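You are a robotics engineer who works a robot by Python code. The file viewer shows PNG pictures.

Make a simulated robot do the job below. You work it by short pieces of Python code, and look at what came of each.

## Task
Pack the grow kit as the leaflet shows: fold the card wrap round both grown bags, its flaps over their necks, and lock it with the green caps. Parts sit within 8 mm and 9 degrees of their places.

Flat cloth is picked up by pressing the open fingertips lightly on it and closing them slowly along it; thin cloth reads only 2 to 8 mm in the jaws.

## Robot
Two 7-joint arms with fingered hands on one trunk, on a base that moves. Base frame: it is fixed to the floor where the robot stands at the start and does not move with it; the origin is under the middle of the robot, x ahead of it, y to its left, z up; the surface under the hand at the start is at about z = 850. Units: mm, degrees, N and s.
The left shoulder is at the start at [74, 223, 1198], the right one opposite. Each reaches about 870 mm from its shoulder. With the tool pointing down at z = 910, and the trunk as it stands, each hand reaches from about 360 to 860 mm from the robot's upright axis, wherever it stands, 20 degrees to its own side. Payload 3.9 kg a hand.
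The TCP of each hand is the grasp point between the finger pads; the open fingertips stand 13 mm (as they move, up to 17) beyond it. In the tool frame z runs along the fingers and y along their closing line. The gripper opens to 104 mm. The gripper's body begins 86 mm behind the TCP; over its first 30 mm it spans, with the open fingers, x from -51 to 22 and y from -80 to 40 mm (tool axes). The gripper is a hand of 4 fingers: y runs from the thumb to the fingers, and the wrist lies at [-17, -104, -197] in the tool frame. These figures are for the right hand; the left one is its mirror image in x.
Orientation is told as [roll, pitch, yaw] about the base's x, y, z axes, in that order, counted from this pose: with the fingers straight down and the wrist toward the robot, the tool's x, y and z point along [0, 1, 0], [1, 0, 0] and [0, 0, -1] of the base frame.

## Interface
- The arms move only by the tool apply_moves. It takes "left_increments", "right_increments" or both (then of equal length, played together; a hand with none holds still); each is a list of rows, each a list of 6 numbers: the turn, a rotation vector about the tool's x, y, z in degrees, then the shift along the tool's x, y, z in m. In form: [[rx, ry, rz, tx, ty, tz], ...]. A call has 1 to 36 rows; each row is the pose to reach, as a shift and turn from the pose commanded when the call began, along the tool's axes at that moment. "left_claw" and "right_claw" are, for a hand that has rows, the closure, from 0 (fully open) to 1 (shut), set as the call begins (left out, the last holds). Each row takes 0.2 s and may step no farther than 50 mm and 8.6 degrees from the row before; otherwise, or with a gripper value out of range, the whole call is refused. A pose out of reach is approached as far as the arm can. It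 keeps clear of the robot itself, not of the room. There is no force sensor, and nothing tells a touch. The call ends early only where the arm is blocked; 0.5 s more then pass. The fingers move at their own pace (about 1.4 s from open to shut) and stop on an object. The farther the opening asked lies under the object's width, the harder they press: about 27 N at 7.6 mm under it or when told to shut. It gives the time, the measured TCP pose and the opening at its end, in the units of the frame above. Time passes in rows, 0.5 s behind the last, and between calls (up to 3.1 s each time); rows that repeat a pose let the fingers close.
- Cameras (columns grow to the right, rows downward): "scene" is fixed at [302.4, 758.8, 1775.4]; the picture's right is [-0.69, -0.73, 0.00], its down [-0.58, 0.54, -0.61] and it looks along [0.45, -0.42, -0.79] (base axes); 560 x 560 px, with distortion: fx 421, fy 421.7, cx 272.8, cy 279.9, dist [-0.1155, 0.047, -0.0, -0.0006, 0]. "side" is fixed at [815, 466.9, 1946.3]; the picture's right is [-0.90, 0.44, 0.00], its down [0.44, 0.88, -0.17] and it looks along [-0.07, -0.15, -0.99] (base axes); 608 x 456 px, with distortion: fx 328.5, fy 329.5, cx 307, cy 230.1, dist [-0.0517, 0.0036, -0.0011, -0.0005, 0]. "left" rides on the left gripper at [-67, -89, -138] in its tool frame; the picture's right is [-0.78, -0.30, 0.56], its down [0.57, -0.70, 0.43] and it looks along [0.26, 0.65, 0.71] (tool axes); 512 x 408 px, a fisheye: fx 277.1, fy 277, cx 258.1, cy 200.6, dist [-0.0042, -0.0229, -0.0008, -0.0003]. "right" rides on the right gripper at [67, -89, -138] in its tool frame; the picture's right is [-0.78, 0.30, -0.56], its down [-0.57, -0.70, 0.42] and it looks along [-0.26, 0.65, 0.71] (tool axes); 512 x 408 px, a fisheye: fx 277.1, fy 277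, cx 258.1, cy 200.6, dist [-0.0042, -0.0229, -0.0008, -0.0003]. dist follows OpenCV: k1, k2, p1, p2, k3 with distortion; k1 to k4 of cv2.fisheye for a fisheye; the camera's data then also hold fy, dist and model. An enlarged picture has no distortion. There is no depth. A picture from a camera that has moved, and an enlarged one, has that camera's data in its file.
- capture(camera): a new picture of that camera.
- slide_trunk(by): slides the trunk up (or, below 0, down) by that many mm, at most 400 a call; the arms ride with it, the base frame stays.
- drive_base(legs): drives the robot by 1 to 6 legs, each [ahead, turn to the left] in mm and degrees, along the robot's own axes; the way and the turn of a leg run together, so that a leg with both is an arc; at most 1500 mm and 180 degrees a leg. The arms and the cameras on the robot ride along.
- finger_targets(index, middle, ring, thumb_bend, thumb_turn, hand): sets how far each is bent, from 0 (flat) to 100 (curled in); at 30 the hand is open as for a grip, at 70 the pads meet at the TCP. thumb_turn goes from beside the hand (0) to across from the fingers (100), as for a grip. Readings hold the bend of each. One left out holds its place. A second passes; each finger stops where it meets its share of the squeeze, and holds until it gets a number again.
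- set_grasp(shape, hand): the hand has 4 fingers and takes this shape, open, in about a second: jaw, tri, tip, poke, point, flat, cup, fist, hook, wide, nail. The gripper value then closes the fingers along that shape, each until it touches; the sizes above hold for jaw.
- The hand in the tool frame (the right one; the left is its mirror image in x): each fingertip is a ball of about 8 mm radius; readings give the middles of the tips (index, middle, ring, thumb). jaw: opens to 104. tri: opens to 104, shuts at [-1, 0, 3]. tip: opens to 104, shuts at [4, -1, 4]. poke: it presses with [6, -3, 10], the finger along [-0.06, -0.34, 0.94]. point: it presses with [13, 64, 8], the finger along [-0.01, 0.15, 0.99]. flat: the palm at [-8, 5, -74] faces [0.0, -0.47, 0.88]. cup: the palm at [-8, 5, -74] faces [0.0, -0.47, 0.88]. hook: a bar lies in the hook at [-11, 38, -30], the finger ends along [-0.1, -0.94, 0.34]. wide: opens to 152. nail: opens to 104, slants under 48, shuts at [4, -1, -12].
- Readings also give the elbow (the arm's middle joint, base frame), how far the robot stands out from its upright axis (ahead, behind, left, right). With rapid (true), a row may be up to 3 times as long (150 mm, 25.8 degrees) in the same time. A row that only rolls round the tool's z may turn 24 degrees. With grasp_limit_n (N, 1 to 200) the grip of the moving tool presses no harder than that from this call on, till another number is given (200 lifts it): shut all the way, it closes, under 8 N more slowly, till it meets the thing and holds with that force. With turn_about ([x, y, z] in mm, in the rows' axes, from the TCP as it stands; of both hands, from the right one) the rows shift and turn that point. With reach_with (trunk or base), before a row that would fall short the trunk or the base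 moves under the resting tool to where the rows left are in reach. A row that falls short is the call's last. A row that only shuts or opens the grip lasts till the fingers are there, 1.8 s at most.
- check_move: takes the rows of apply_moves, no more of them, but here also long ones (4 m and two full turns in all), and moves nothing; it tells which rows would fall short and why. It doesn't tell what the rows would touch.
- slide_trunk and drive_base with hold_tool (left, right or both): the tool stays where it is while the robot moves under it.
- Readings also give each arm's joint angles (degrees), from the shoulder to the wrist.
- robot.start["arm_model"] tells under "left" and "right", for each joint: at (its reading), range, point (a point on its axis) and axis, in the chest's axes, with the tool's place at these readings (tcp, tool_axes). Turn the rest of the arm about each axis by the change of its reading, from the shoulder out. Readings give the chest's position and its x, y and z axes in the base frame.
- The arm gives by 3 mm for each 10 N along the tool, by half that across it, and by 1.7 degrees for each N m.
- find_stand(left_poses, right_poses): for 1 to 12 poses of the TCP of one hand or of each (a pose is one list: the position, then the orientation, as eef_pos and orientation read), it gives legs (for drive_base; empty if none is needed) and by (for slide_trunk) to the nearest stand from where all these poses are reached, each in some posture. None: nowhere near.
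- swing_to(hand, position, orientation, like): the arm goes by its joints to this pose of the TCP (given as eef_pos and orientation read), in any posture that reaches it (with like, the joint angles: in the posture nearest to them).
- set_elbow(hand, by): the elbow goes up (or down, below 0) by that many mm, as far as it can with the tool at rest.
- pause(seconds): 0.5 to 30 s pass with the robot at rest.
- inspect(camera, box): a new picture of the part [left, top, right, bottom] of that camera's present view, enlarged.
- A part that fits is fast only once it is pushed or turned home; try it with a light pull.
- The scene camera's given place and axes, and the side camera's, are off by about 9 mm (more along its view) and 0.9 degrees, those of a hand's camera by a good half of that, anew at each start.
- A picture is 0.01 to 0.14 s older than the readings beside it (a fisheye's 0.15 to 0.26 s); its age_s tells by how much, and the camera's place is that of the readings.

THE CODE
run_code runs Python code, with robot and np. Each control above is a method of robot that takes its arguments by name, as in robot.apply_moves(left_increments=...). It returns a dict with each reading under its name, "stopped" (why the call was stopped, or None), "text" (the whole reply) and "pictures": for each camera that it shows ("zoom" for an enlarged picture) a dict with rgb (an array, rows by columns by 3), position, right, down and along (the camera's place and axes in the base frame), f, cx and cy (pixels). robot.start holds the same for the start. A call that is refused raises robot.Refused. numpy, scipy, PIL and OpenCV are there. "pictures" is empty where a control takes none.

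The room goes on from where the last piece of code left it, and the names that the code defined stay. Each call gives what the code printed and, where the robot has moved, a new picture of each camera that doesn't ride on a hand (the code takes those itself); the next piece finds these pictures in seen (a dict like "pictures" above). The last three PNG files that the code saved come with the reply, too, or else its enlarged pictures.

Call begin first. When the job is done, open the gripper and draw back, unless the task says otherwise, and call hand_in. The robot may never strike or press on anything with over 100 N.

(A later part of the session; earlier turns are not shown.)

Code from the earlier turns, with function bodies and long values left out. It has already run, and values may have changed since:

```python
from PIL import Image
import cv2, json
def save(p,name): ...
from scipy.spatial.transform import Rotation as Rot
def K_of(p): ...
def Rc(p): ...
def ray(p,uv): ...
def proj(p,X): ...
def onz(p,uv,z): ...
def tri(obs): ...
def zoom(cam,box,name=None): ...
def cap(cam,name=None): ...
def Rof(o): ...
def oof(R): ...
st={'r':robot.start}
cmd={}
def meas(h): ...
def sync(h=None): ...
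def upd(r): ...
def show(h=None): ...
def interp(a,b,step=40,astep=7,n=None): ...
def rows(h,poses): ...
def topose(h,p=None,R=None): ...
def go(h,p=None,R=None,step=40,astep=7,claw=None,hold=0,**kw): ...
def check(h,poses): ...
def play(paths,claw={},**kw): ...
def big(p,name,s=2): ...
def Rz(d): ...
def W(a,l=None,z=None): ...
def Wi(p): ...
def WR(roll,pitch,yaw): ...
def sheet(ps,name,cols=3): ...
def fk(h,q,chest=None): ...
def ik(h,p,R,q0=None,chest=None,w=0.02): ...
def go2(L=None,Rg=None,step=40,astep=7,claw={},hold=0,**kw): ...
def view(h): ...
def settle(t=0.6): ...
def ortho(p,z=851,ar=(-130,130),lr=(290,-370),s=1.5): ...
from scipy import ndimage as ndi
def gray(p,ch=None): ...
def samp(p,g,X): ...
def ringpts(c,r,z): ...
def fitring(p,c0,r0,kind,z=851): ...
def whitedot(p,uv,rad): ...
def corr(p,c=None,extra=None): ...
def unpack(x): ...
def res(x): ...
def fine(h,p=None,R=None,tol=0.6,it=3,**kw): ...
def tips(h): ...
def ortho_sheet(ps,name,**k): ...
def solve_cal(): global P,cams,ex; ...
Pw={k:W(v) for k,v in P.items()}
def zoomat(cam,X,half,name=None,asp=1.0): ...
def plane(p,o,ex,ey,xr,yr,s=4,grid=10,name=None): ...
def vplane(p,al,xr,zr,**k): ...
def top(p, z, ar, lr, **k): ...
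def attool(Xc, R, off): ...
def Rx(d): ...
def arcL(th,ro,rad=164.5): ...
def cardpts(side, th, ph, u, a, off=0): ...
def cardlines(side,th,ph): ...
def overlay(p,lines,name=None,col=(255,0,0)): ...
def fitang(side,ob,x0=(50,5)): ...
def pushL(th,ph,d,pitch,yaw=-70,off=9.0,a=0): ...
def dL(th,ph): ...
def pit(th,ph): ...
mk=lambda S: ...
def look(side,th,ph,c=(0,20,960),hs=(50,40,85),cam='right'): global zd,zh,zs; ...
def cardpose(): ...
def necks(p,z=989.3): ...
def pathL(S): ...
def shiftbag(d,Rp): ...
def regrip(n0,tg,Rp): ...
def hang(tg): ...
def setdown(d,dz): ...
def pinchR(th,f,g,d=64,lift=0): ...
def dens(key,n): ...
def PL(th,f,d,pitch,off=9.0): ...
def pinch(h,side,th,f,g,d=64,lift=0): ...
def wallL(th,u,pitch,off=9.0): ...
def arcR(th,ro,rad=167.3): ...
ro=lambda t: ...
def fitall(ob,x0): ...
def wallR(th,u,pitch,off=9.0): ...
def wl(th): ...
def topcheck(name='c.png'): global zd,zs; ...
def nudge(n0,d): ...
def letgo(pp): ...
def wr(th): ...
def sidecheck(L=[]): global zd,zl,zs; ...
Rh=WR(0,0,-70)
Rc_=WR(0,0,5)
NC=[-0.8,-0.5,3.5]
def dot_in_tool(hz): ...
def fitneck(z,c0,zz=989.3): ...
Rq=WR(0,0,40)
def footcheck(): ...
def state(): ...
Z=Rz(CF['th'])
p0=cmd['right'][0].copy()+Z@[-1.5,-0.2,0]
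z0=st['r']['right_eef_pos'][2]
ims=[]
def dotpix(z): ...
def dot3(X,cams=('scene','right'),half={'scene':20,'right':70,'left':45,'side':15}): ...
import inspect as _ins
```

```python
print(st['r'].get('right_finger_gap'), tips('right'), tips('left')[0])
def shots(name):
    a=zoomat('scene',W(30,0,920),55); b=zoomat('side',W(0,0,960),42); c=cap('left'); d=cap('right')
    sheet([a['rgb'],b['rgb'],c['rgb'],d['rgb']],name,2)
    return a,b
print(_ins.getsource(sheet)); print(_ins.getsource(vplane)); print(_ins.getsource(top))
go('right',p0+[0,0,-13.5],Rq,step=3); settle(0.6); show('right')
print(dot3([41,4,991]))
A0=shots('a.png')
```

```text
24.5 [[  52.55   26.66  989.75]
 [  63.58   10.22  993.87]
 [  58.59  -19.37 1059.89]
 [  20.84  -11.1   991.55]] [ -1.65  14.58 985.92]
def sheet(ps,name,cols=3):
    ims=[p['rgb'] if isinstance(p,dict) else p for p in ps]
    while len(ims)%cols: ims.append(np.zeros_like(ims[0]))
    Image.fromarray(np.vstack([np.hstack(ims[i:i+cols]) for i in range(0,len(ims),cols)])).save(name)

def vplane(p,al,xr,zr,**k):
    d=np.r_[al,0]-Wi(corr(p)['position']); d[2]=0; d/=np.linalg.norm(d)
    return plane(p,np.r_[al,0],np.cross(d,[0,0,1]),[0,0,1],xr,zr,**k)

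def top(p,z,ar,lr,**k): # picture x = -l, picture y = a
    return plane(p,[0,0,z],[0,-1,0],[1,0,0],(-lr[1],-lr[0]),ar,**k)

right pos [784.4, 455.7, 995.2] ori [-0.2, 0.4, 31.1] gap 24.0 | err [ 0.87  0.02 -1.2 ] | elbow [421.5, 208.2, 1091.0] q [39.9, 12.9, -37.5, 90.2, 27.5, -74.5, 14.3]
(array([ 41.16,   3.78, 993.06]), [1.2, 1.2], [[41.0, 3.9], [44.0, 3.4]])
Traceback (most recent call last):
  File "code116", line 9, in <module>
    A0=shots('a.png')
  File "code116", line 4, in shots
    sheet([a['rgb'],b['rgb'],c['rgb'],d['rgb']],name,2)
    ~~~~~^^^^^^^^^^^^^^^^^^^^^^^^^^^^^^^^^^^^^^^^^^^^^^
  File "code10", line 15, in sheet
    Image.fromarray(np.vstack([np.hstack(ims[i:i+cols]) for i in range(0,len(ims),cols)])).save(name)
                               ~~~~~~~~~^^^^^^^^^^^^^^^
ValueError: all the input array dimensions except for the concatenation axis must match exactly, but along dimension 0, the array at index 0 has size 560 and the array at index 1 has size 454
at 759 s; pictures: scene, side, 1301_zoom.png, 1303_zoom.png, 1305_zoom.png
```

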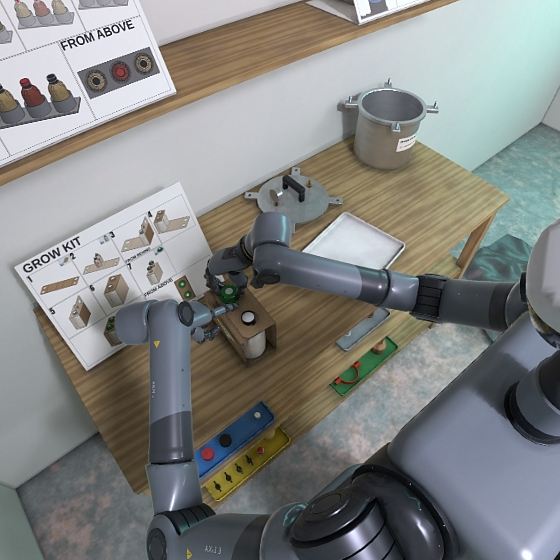

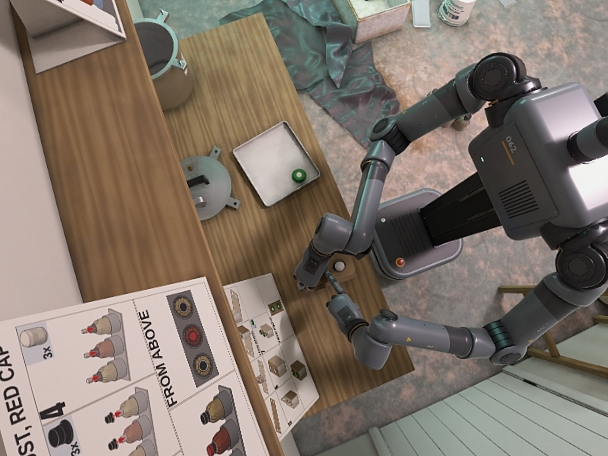

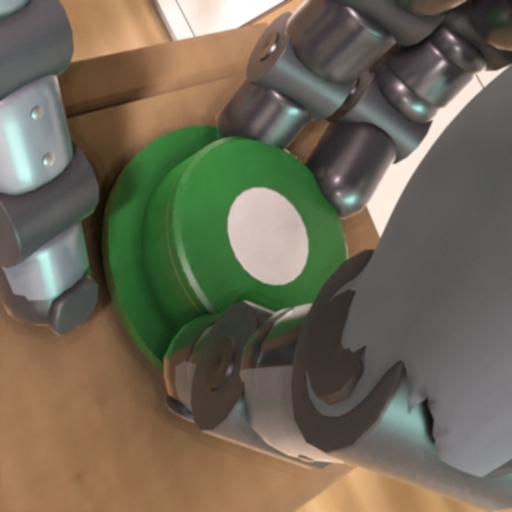

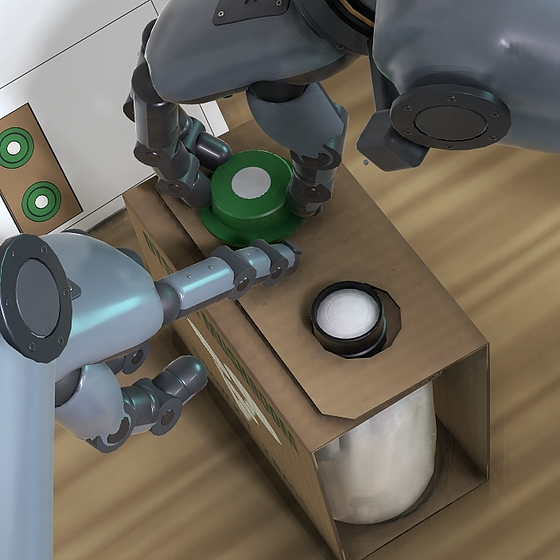

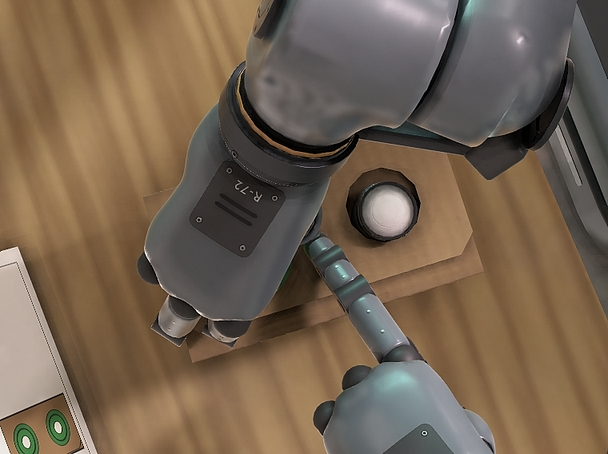

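```python
def rs(im,w=560,h=448):
    im=im['rgb'] if isinstance(im,dict) else im
    s=min(w/im.shape[1],h/im.shape[0]); o=np.zeros((h,w,3),np.uint8); r=cv2.resize(im,None,fx=s,fy=s,interpolation=cv2.INTER_AREA)[:h,:w]; o[:r.shape[0],:r.shape[1]]=r; return o
def shots(name,X=(20,0,930)):
    a=zoomat('scene',W(*X),55); b=zoomat('side',W(0,0,960),42); c=cap('left'); d=cap('right')
    sheet([rs(a),rs(b),rs(c),rs(d)],name,2)
    return a,b
pl=cmd['left'][0].copy()
go('left',pl+[0,0,12],Rh,step=3); settle(0.5); print(tips('left')[0])
go('left',pl+[0,0,14]+Z@np.array([-30,85,0.]),Rh,step=15); settle(0.5); print(tips('left'))
show()
A1=shots('a.png')
```

```text
[ -1.6   15.22 994.14]
[[ -31.4    99.24  996.38]
 [ -39.51  205.54 1028.55]
 [ -22.71  214.61 1033.54]
 [ -54.81  161.07  997.16]]
left pos [725.5, 657.1, 972.5] ori [0.3, -0.1, -79.7] gap 50.6 | err [-0.22 -0.45 -0.7 ] | elbow [394.9, 868.4, 1099.0] q [18.4, 43.0, -11.1, 104.7, 75.5, -83.7, -45.4]
right pos [784.4, 455.7, 995.2] ori [-0.2, 0.4, 31.1] gap 24.0 | err [ 0.87  0.02 -1.2 ] | elbow [421.5, 208.2, 1091.0] q [39.9, 12.9, -37.5, 90.2, 27.6, -74.6, 14.3]
at 763 s; pictures: scene, side, a.png
```

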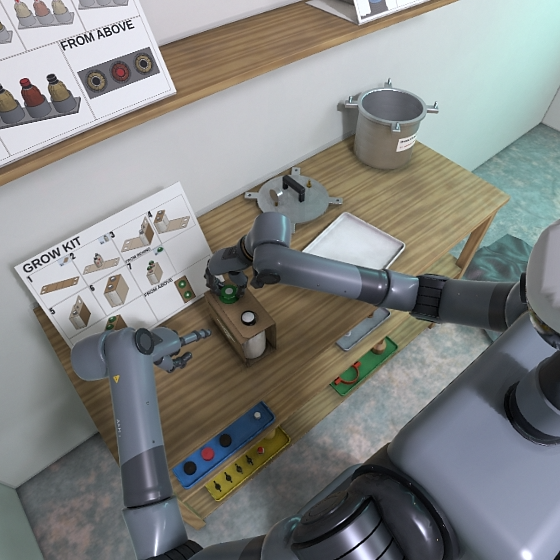

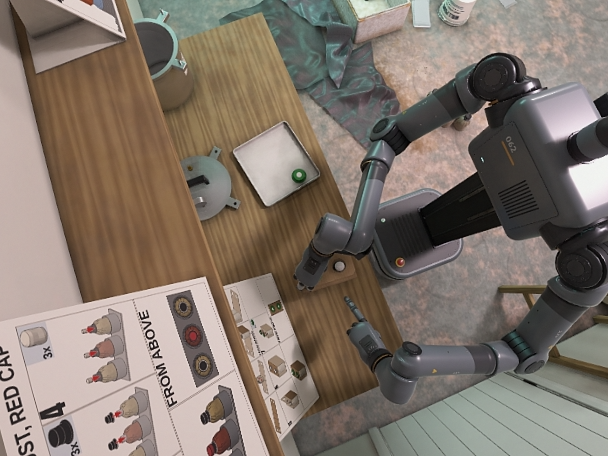

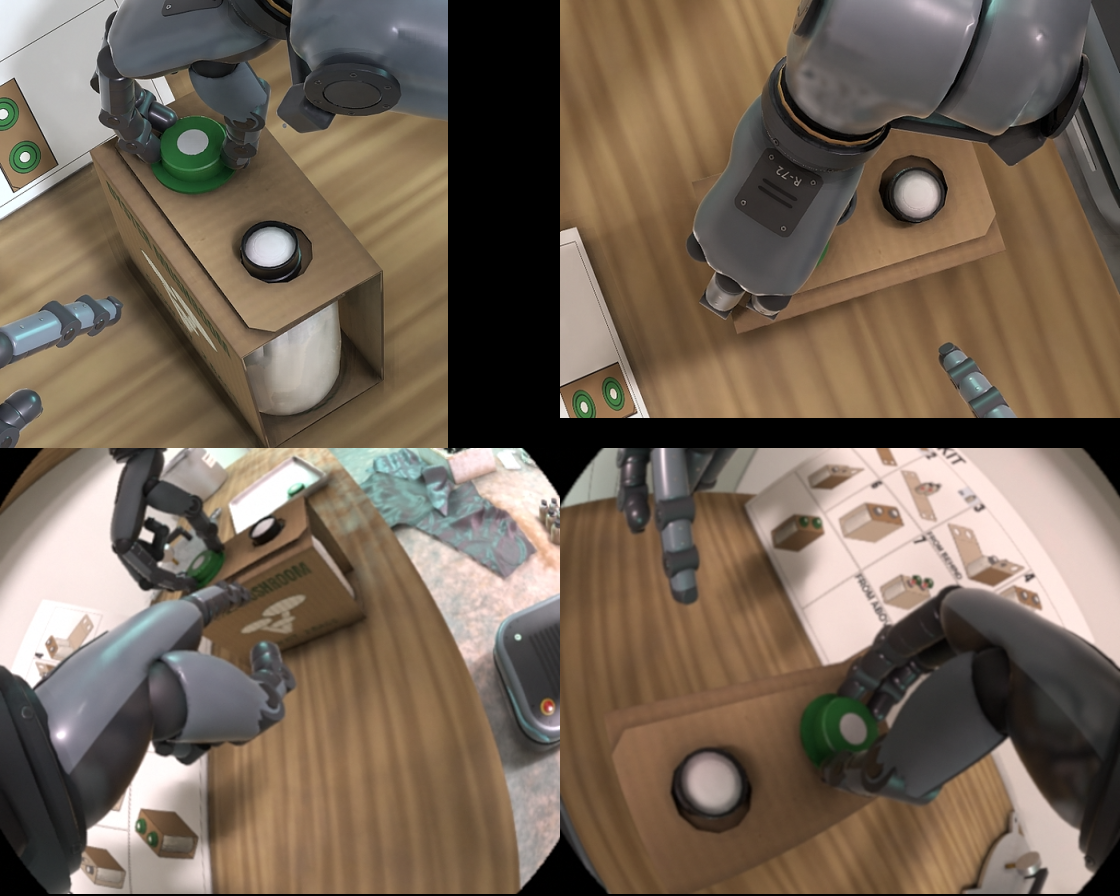

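```python
upd(robot.set_grasp(shape='fist',hand='left')); print(tips('left'))
Rv=WR(0,-30,-8)
camL=np.array([-67,-89,-138.])
pv=attool([-275,22,962],Rv,camL); print(Wi(pv))
w1=(W(-120,190,975),WR(0,-30,-8)); w2=(pv+Z@np.array([0,60,0.]),Rv)
path=interp(cmd['left'],w1)+interp(w1,w2)+interp(w2,(pv,Rv))
print(len(path)); print(check('left',path))
```

```text
[[ -56.31  197.65 1026.45]
 [ -40.56  205.28 1027.04]
 [ -23.2   216.14 1028.54]
 [ -64.02  169.79  990.91]]
[-121.02   68.02  886.99]
15
every row is in reach
left fingertips at the last pose, as now bent (base frame): [[600.0, 545.0, 930.0], [603.0, 564.0, 930.0], [605.0, 583.0, 929.0], [633.0, 518.0, 912.0]]
at 765 s; pictures: scene, side
```

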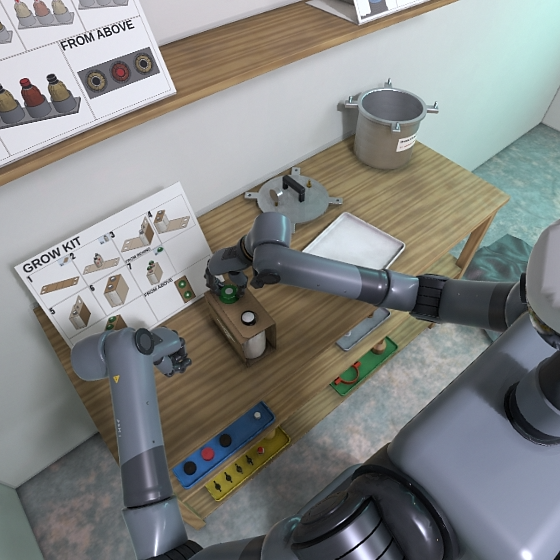

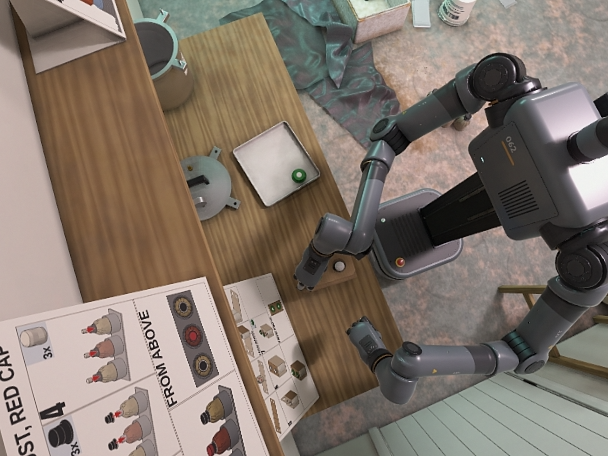

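```python
go('left',*w1,step=30,astep=6); show()
go('left',*w2,step=25); show()
go('left',pv,Rv,step=15); settle(0.6); show(); print(tips('left'))
zl=zoomat('left',W(-60,0,925),85,'b.png'); Image.fromarray(cap('left')['rgb']).save('a.png')
```

```text
left pos [653.1, 663.2, 973.7] ori [0.0, -30.4, -17.3] gap 0.1 | err [ 0.14 -0.31 -1.3 ] | elbow [132.9, 744.6, 1031.1] q [-30.1, 9.3, -9.9, 136.6, 12.6, -39.0, -7.4]
right pos [784.4, 455.8, 995.4] ori [-0.2, 0.4, 31.1] gap 24.3 | err [ 0.87  0.12 -1.  ] | elbow [421.5, 208.2, 1091.0] q [39.9, 12.8, -37.5, 90.2, 27.5, -74.5, 14.3]
left pos [641.8, 602.9, 886.3] ori [0.1, -30.4, -17.3] gap 0.1 | err [-0.12  0.39 -0.69] | elbow [125.8, 738.4, 1030.8] q [-31.2, 9.3, -21.9, 119.8, -10.7, -20.9, 10.3]
right pos [784.1, 455.9, 995.6] ori [-0.2, 0.4, 31.1] gap 24.3 | err [ 0.57  0.22 -0.8 ] | elbow [420.5, 209.3, 1092.2] q [39.9, 12.8, -37.5, 90.1, 27.5, -74.5, 14.3]
left pos [632.4, 542.4, 885.6] ori [0.0, -30.4, -17.3] gap 0.1 | err [ 0.18 -0.9  -1.39] | elbow [116.0, 681.0, 1037.1] q [-33.0, -1.8, -27.2, 116.9, -20.2, -20.9, 7.9]
right pos [784.1, 455.9, 995.6] ori [-0.2, 0.4, 31.2] gap 24.3 | err [ 0.57  0.22 -0.8 ] | elbow [420.5, 209.3, 1092.2] q [39.9, 12.8, -37.5, 90.1, 27.5, -74.5, 14.3]
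[[-154.22   63.49  931.23]
 [-152.91   83.3   929.57]
 [-156.    102.62  933.04]
 [-118.67   45.67  910.09]]
at 771 s; pictures: scene, side, b.png, a.png
```

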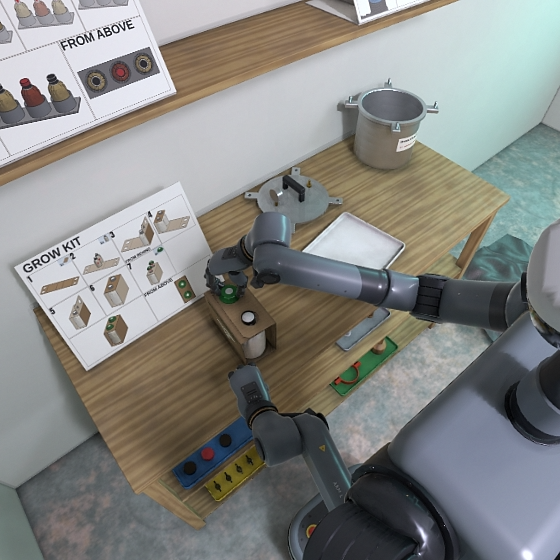

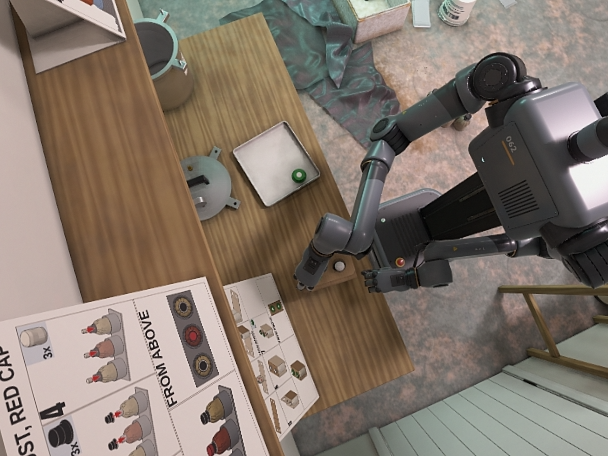

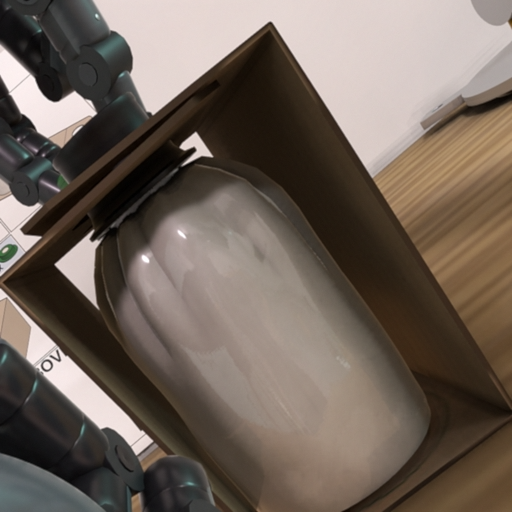

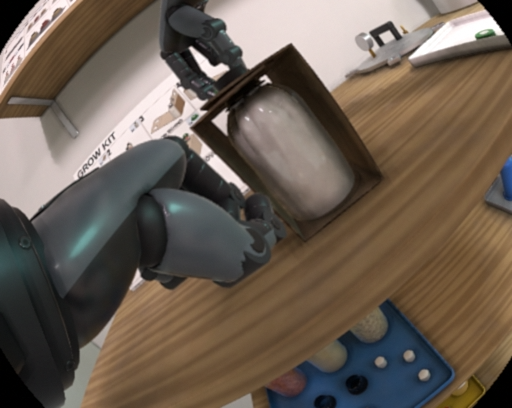

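```python
def front(z,a,lr=(-65,65),zr=(840,1010),s=4,grid=10,gain=1.0):
    z=dict(z); z['rgb']=np.clip(255*(z['rgb']/255.)**(1/gain),0,255).astype(np.uint8)
    return plane(z,[a,0,0],[0,-1,0],[0,0,1],(-lr[1],-lr[0]),zr,s=s,grid=grid)
zl0=zoomat('left',W(-60,0,925),100); zt0=zoomat('left',W(0,0,965),45)
go('right',p0+[0,0,-9.0],Rq,step=1.5); settle(0.7); show('right')
zl1=zoomat('left',W(-60,0,925),100); zt1=zoomat('left',W(0,0,965),45)
sheet([front(zl0,-82.5,gain=1.6),front(zl1,-82.5,gain=1.6)],'a.png',2)
sheet([front(zt0,41,(-65,65),(930,1005),s=7,gain=1.8,grid=0),front(zt1,41,(-65,65),(930,1005),s=7,gain=1.8,grid=0)],'b.png',1)
```

```text
right pos [783.1, 454.7, 997.7] ori [-0.2, 0.4, 31.2] gap 24.3 | err [-0.43 -0.98 -3.2 ] | elbow [417.7, 209.3, 1089.1] q [40.0, 12.9, -37.4, 90.5, 27.6, -75.0, 14.4]
at 773 s; pictures: scene, side, a.png, b.png
```

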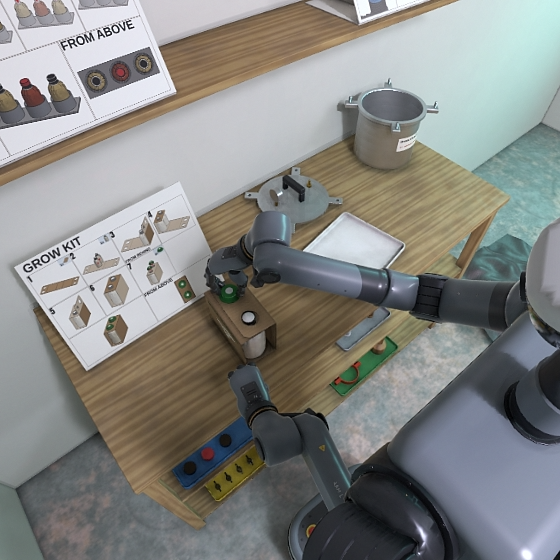

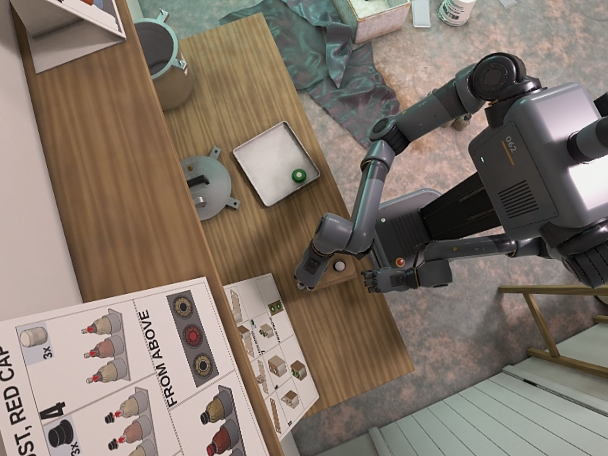

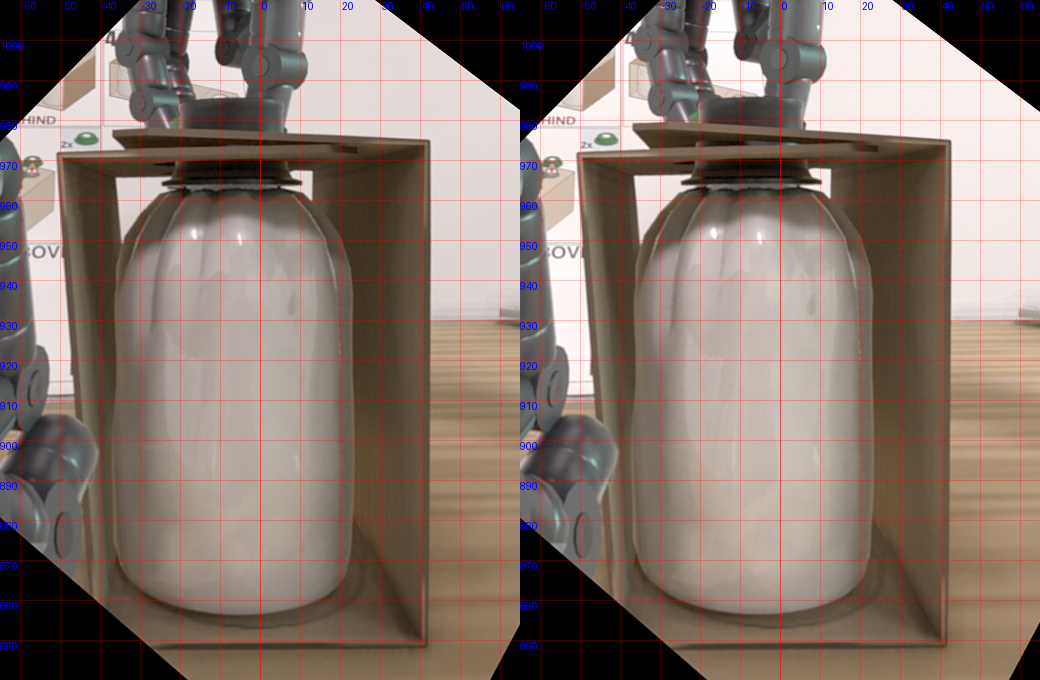

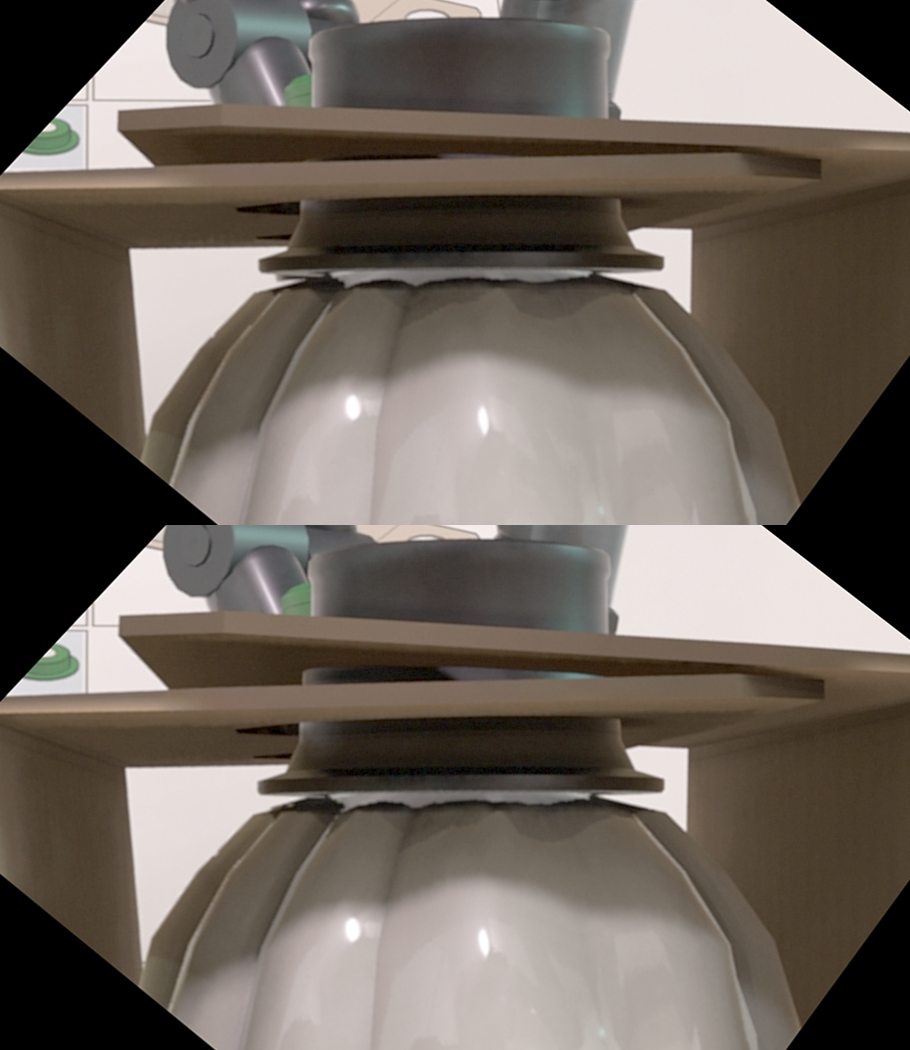

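```python
pv2=attool([-270,68,958],Rv,camL)
go('left',pv2,Rv,step=15); settle(0.6); show()
zt1=zoomat('left',W(20,10,965),45)
go('right',p0+[0,0,-13.5],Rq,step=1.5); settle(0.7); show('right')
zt0=zoomat('left',W(20,10,965),45)
sheet([front(zt0,41,(-55,65),(935,1005),s=7,gain=1.8,grid=10),front(zt1,41,(-55,65),(935,1005),s=7,gain=1.8,grid=10)],'b.png',1)
```

```text
left pos [646.1, 588.5, 881.4] ori [0.0, -30.3, -17.3] gap 0.1 | err [ 1.51  0.62 -1.59] | elbow [128.5, 724.7, 1032.3] q [-30.2, 6.6, -22.7, 118.0, -12.4, -21.0, 9.8]
right pos [782.4, 455.8, 997.1] ori [-0.2, 0.4, 31.2] gap 24.3 | err [-1.13  0.12 -3.8 ] | elbow [417.7, 209.3, 1089.1] q [40.1, 12.9, -37.4, 90.4, 27.6, -75.0, 14.4]
right pos [783.2, 455.7, 995.6] ori [-0.3, 0.4, 31.2] gap 24.3 | err [-0.33  0.02 -0.8 ] | elbow [421.8, 208.7, 1087.4] q [39.8, 12.9, -37.5, 90.3, 27.4, -74.6, 14.3]
at 776 s; pictures: scene, side, b.png
```

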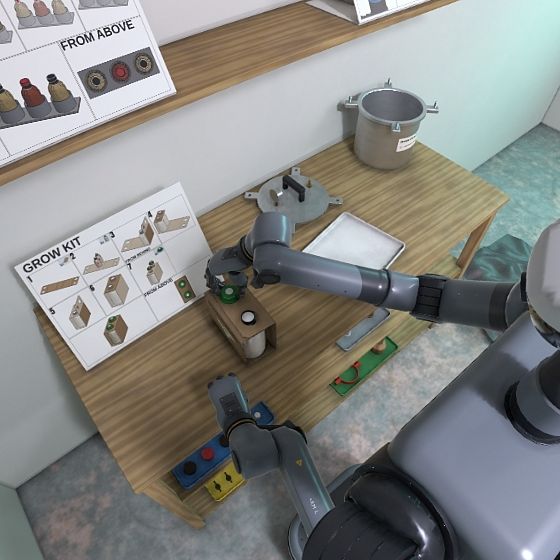

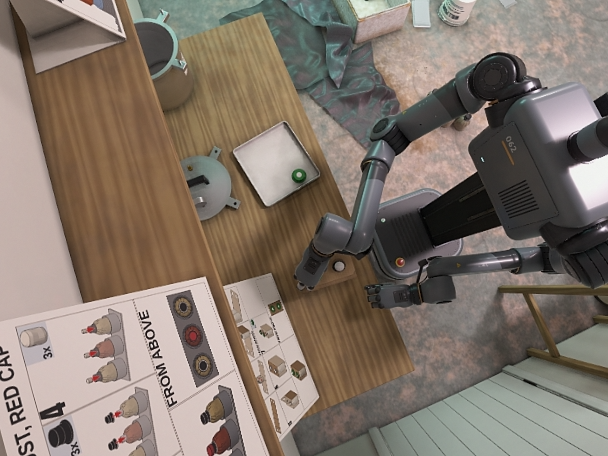

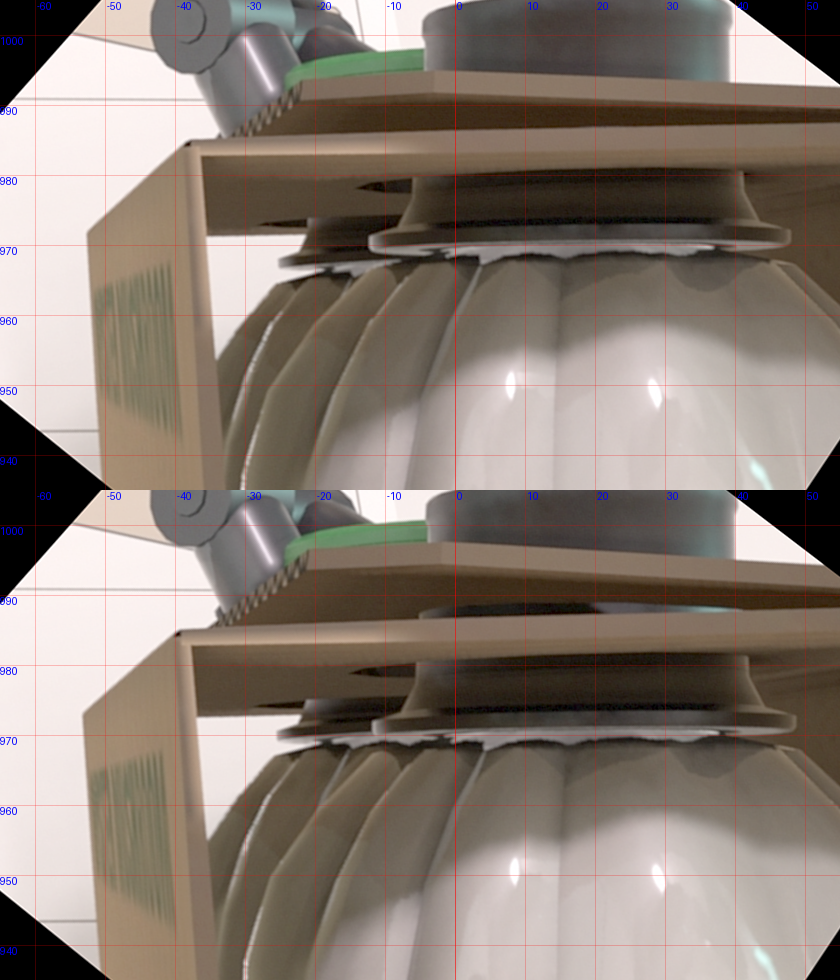

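```python
sh=Z@np.array([0,-4.3,0])
go('right',p0+[0,0,-8.5],Rq,step=1.5); settle(0.5)
go('right',p0+[0,0,-8.5]+sh,Rq,step=0.8); settle(1.0); show('right'); print(Wi(meas('right')[0]))
zt1=zoomat('left',W(20,10,965),45)
go('right',p0+[0,0,-13.8]+sh,Rq,step=1.2); settle(0.7); show('right'); print(Wi(meas('right')[0]))
zt0=zoomat('left',W(20,10,965),45)
sheet([front(zt1,41,(-55,65),(935,1005),s=7,gain=1.8,grid=10),front(zt0,41,(-55,65),(935,1005),s=7,gain=1.8,grid=10)],'b.png',1)
print(dot3([41,0,991]))
zl1=zoomat('left',W(-60,0,925),100); Image.fromarray(front(zl1,-82.5,gain=1.6,s=5)).save('a.png')
```

```text
right pos [782.7, 452.8, 998.3] ori [-0.2, 0.5, 31.2] gap 24.3 | err [-0.13  1.36 -3.1 ] | elbow [419.6, 207.8, 1092.2] q [39.8, 13.3, -37.1, 90.9, 27.9, -75.2, 14.1]
[ 42.12   3.05 998.3 ]
right pos [781.4, 451.6, 996.2] ori [-0.3, 0.4, 31.2] gap 24.3 | err [-1.43  0.16  0.1 ] | elbow [415.7, 207.1, 1085.4] q [39.5, 13.2, -37.3, 90.7, 27.6, -74.7, 14.1]
[ 41.03   1.66 996.2 ]
(array([ 41.75,  -0.59, 990.99]), [0.7, 0.7], [[40.8, -0.1], [42.3, -0.8]])
at 783 s; pictures: scene, side, b.png, a.png
```

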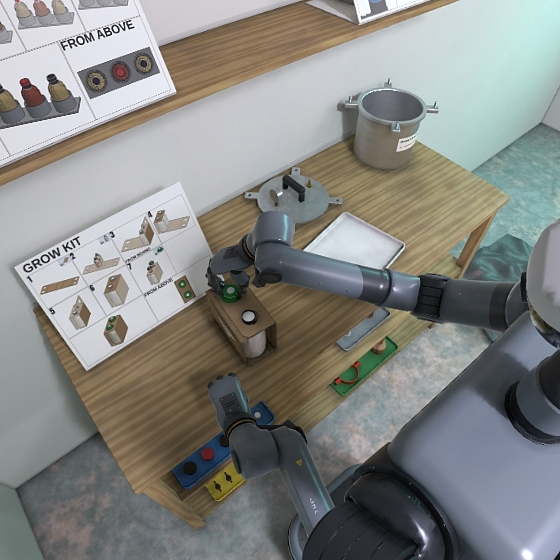

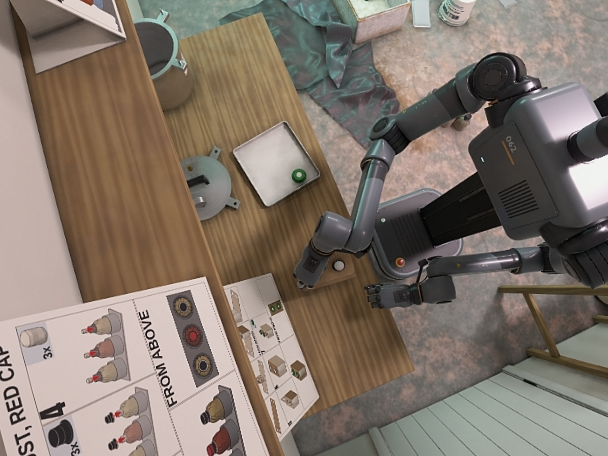

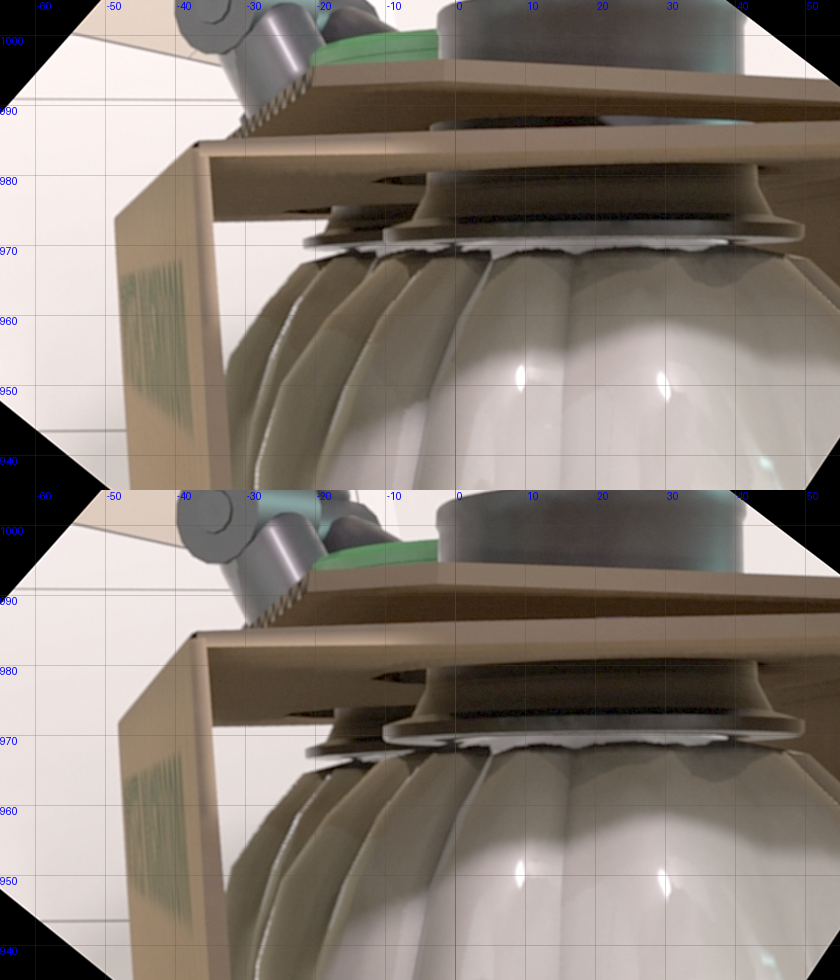

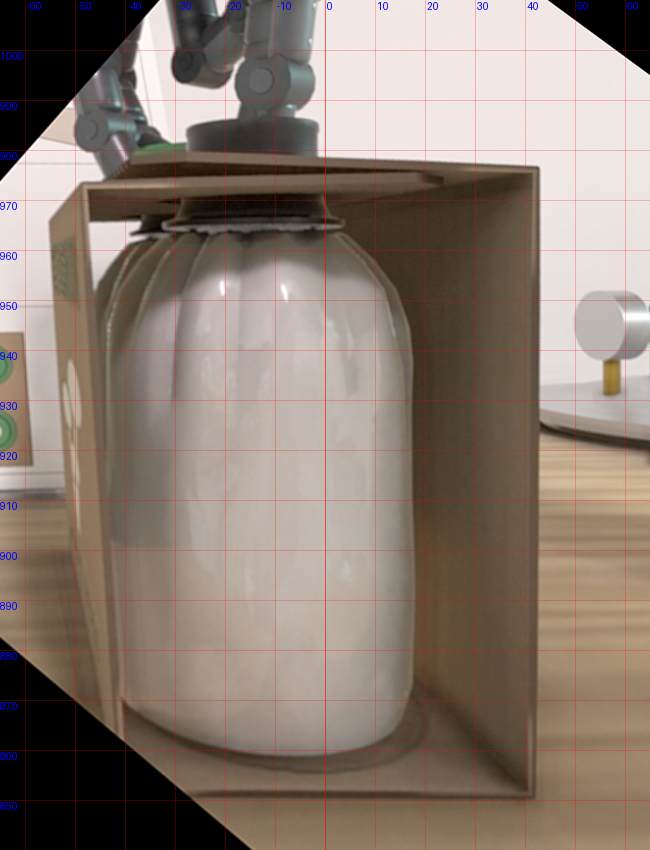

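```python
sh2=Z@np.array([-0.3,3.6,0])
go('right',p0+[0,0,-9.0]+sh,Rq,step=1.5); settle(0.5)
go('right',p0+[0,0,-9.0]+sh2,Rq,step=0.8); settle(1.0); print(Wi(meas('right')[0]))
go('right',p0+[0,0,-14]+sh2,Rq,step=1.2); settle(0.7); show('right'); print(Wi(meas('right')[0]))
print(dot3([41,7,991]))
go('right',claw=0.68,hold=3,grasp_limit_n=25); print(st['r']['right_finger_gap'],tips('right'))
go('right',claw=0.5,hold=3); print(st['r']['right_finger_gap'],tips('right'))
print(dot3([41,7,991]))
A=shots('a.png')
```

```text
[ 41.77   9.48 998.8 ]
right pos [784.1, 459.3, 995.1] ori [-0.2, 0.4, 31.2] gap 24.2 | err [ 0.29  0.02 -0.8 ] | elbow [421.9, 213.3, 1089.1] q [40.2, 12.4, -37.7, 89.7, 27.3, -74.5, 14.5]
[ 42.45   9.69 995.1 ]
(array([ 39.95,   7.51, 994.11]), [1.0, 1.0], [[40.8, 7.2], [43.4, 7.2]])
37.8 [[  55.54   32.36  990.34]
 [  68.12   16.42  991.65]
 [  57.32  -17.28 1048.61]
 [  19.81   -9.06  993.75]]
52.7 [[  61.25   39.27  990.65]
 [  74.87   23.16  990.46]
 [  56.81  -17.26 1048.31]
 [  14.94  -13.04  992.11]]
(array([ 38.56,   6.1 , 993.6 ]), [0.0, 0.0], [[40.1, 5.4], [40.5, 6.1]])
at 793 s; pictures: scene, side, a.png
```

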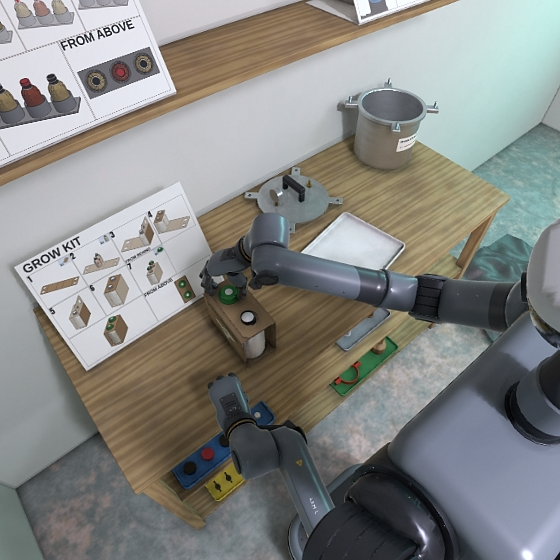

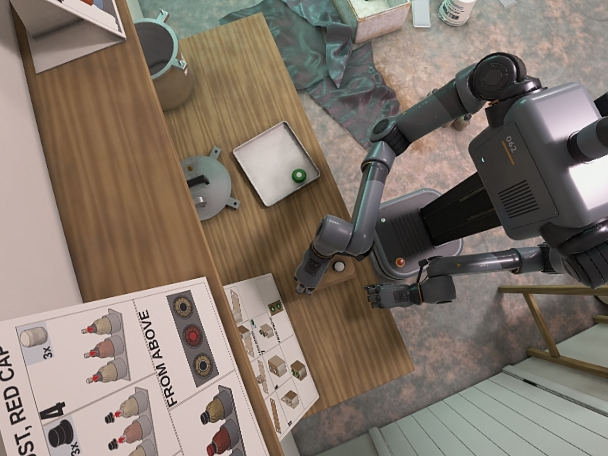

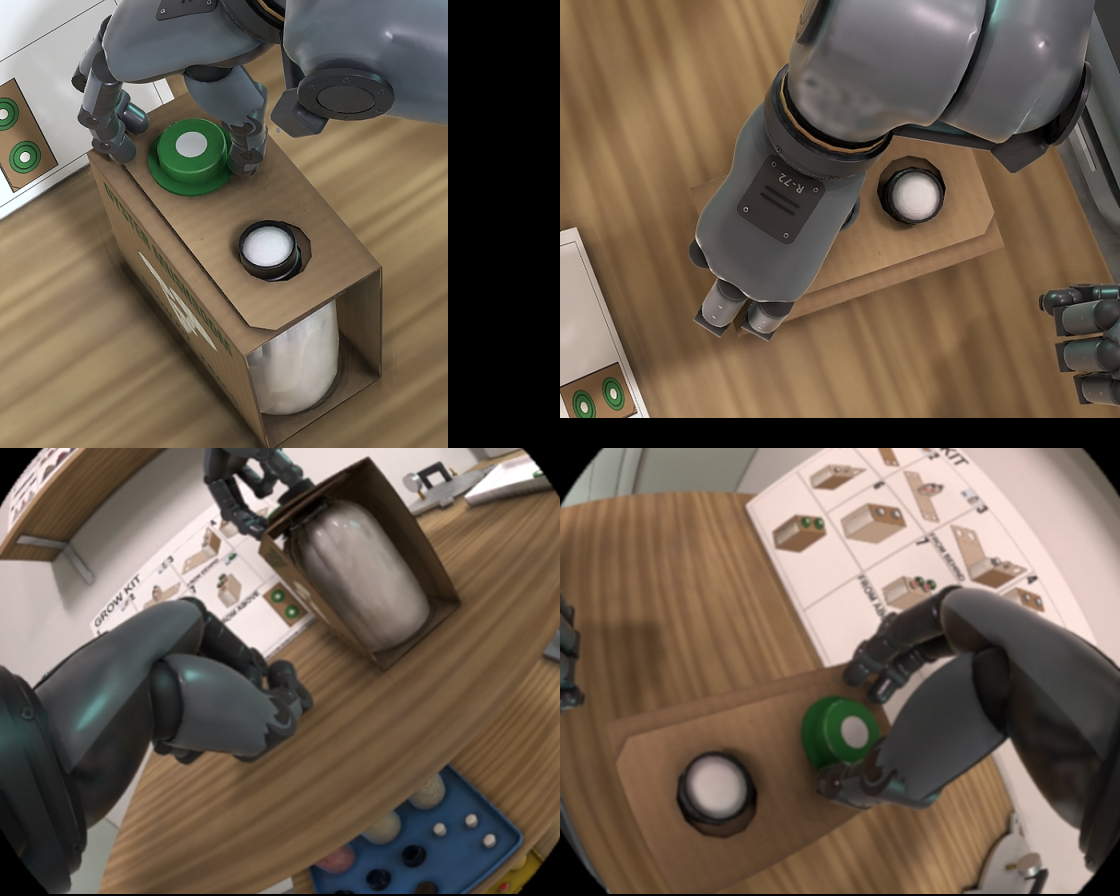

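```python
pr=cmd['right'][0].copy()
go('right',pr+[0,0,25],Rq,step=6); go('right',pr+[0,0,60],Rq,step=20)
print(Pw['CB'],Wi(Pw['CB']),NC,np.round(Rot.from_matrix(Z.T@Rc_@Rof([0,0,0]).T).as_euler('xyz',degrees=True),1))
cb=np.array(Pw['CB'],float)
hov=np.r_[cb[:2],1040.]-Rc_@np.array(NC)
print(check('right',interp(cmd['right'],(hov,Rc_))))
go('right',hov,Rc_,step=35); go('right',hov-[0,0,130],Rc_,step=30); settle(0.6); show('right')
print(dot3(Wi(cb),cams=('scene','side','right')))
topcheck('c.png')
z=zoomat('right',cb,70,'b.png'); print(dotpix(z),[Wi(onz(corr(z),d,866.5)) for d in dotpix(z)])
```

```text
[669.78 128.09 867.86] [ -16.79 -335.65  867.86] [-0.8, -0.5, 3.5] [0. 0. 5.]
every row is in reach
right fingertips at the last pose, as now bent (base frame): [[705.0, 137.0, 1041.0], [704.0, 116.0, 1041.0], [662.0, 100.0, 1099.0], [636.0, 132.0, 1042.0]]
right pos [671.1, 127.9, 915.5] ori [-0.3, 0.1, -4.2] gap 52.7 | err [ 0.76 -0.95  2.  ] | elbow [224.1, 114.9, 1039.0] q [0.2, 29.6, -10.2, 112.2, 18.5, -69.4, 18.5]
(array([ -17.1 , -335.53,  868.21]), [0.3, 0.9, 1.1], [[-80.7, -258.1], [-7.1, -293.6], [-81.7, -294.0]])
necks [[44.088899284832735, 10.016429791454707], [-41.0, 5.0]]
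[array([276.63, 231.71])] [array([ -15.74, -337.26,  866.5 ])]
at 800 s; pictures: scene, side, c.png, b.png
```

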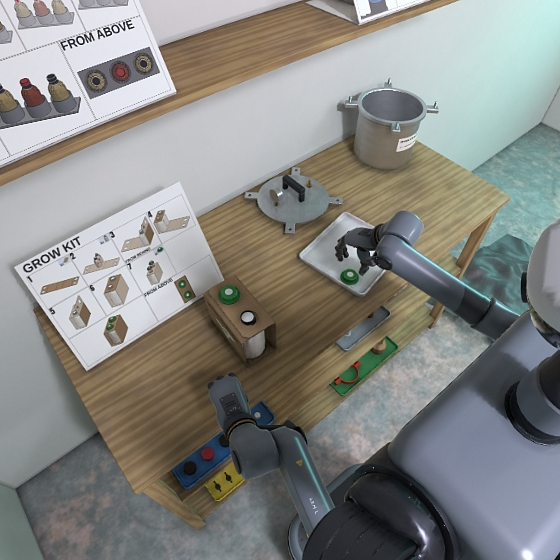

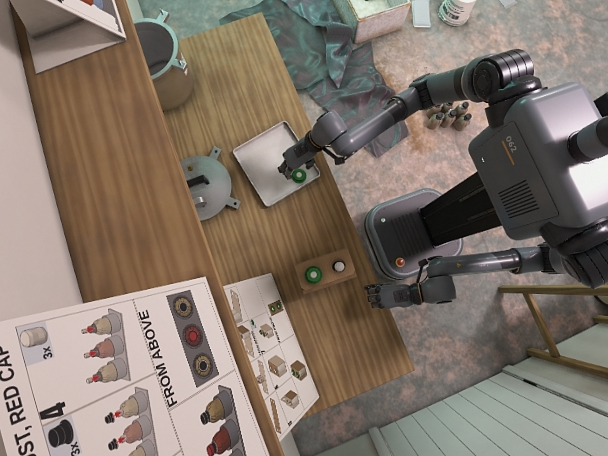

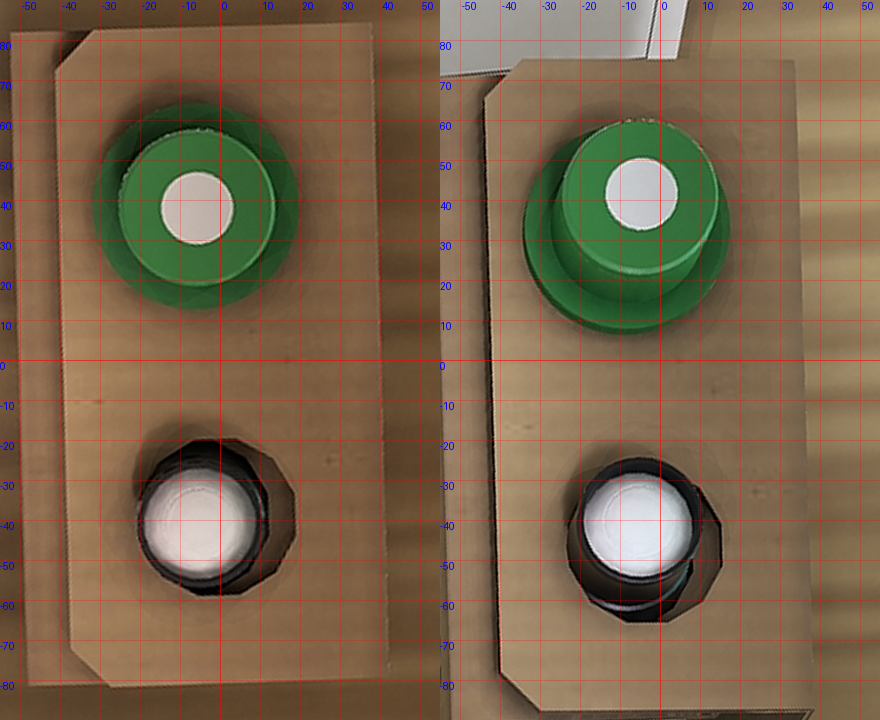

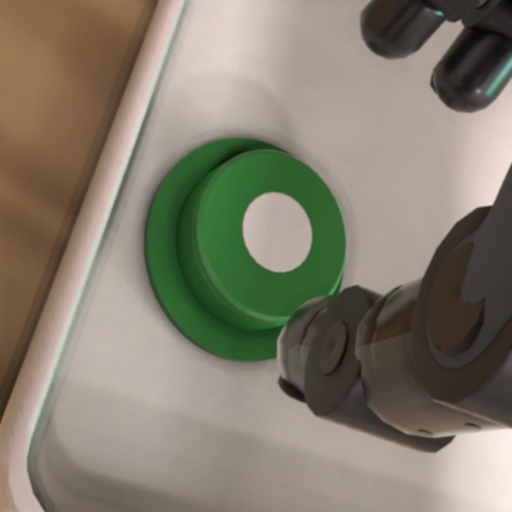

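```python
Xc=np.array([-17,-336,863.])
pg=attool(Xc,Rc_,NC)
fine('right',pg+[0,0,20],Rc_,step=12); print(tips('right'))
zsd=zoomat('side',W(-17,-336,866),28); zr=zoomat('right',W(-17,-336,866),110)
sheet([top(zsd,868,(-90,50),(-400,-270),s=4),top(zr,868,(-90,50),(-400,-270),s=4)],'a.png',2)
```

```text
[[  15.78 -321.37  884.37]
 [  17.56 -342.39  883.92]
 [ -21.03 -365.62  941.19]
 [ -52.28 -337.2   885.1 ]]
at 804 s; pictures: scene, side, a.png
```

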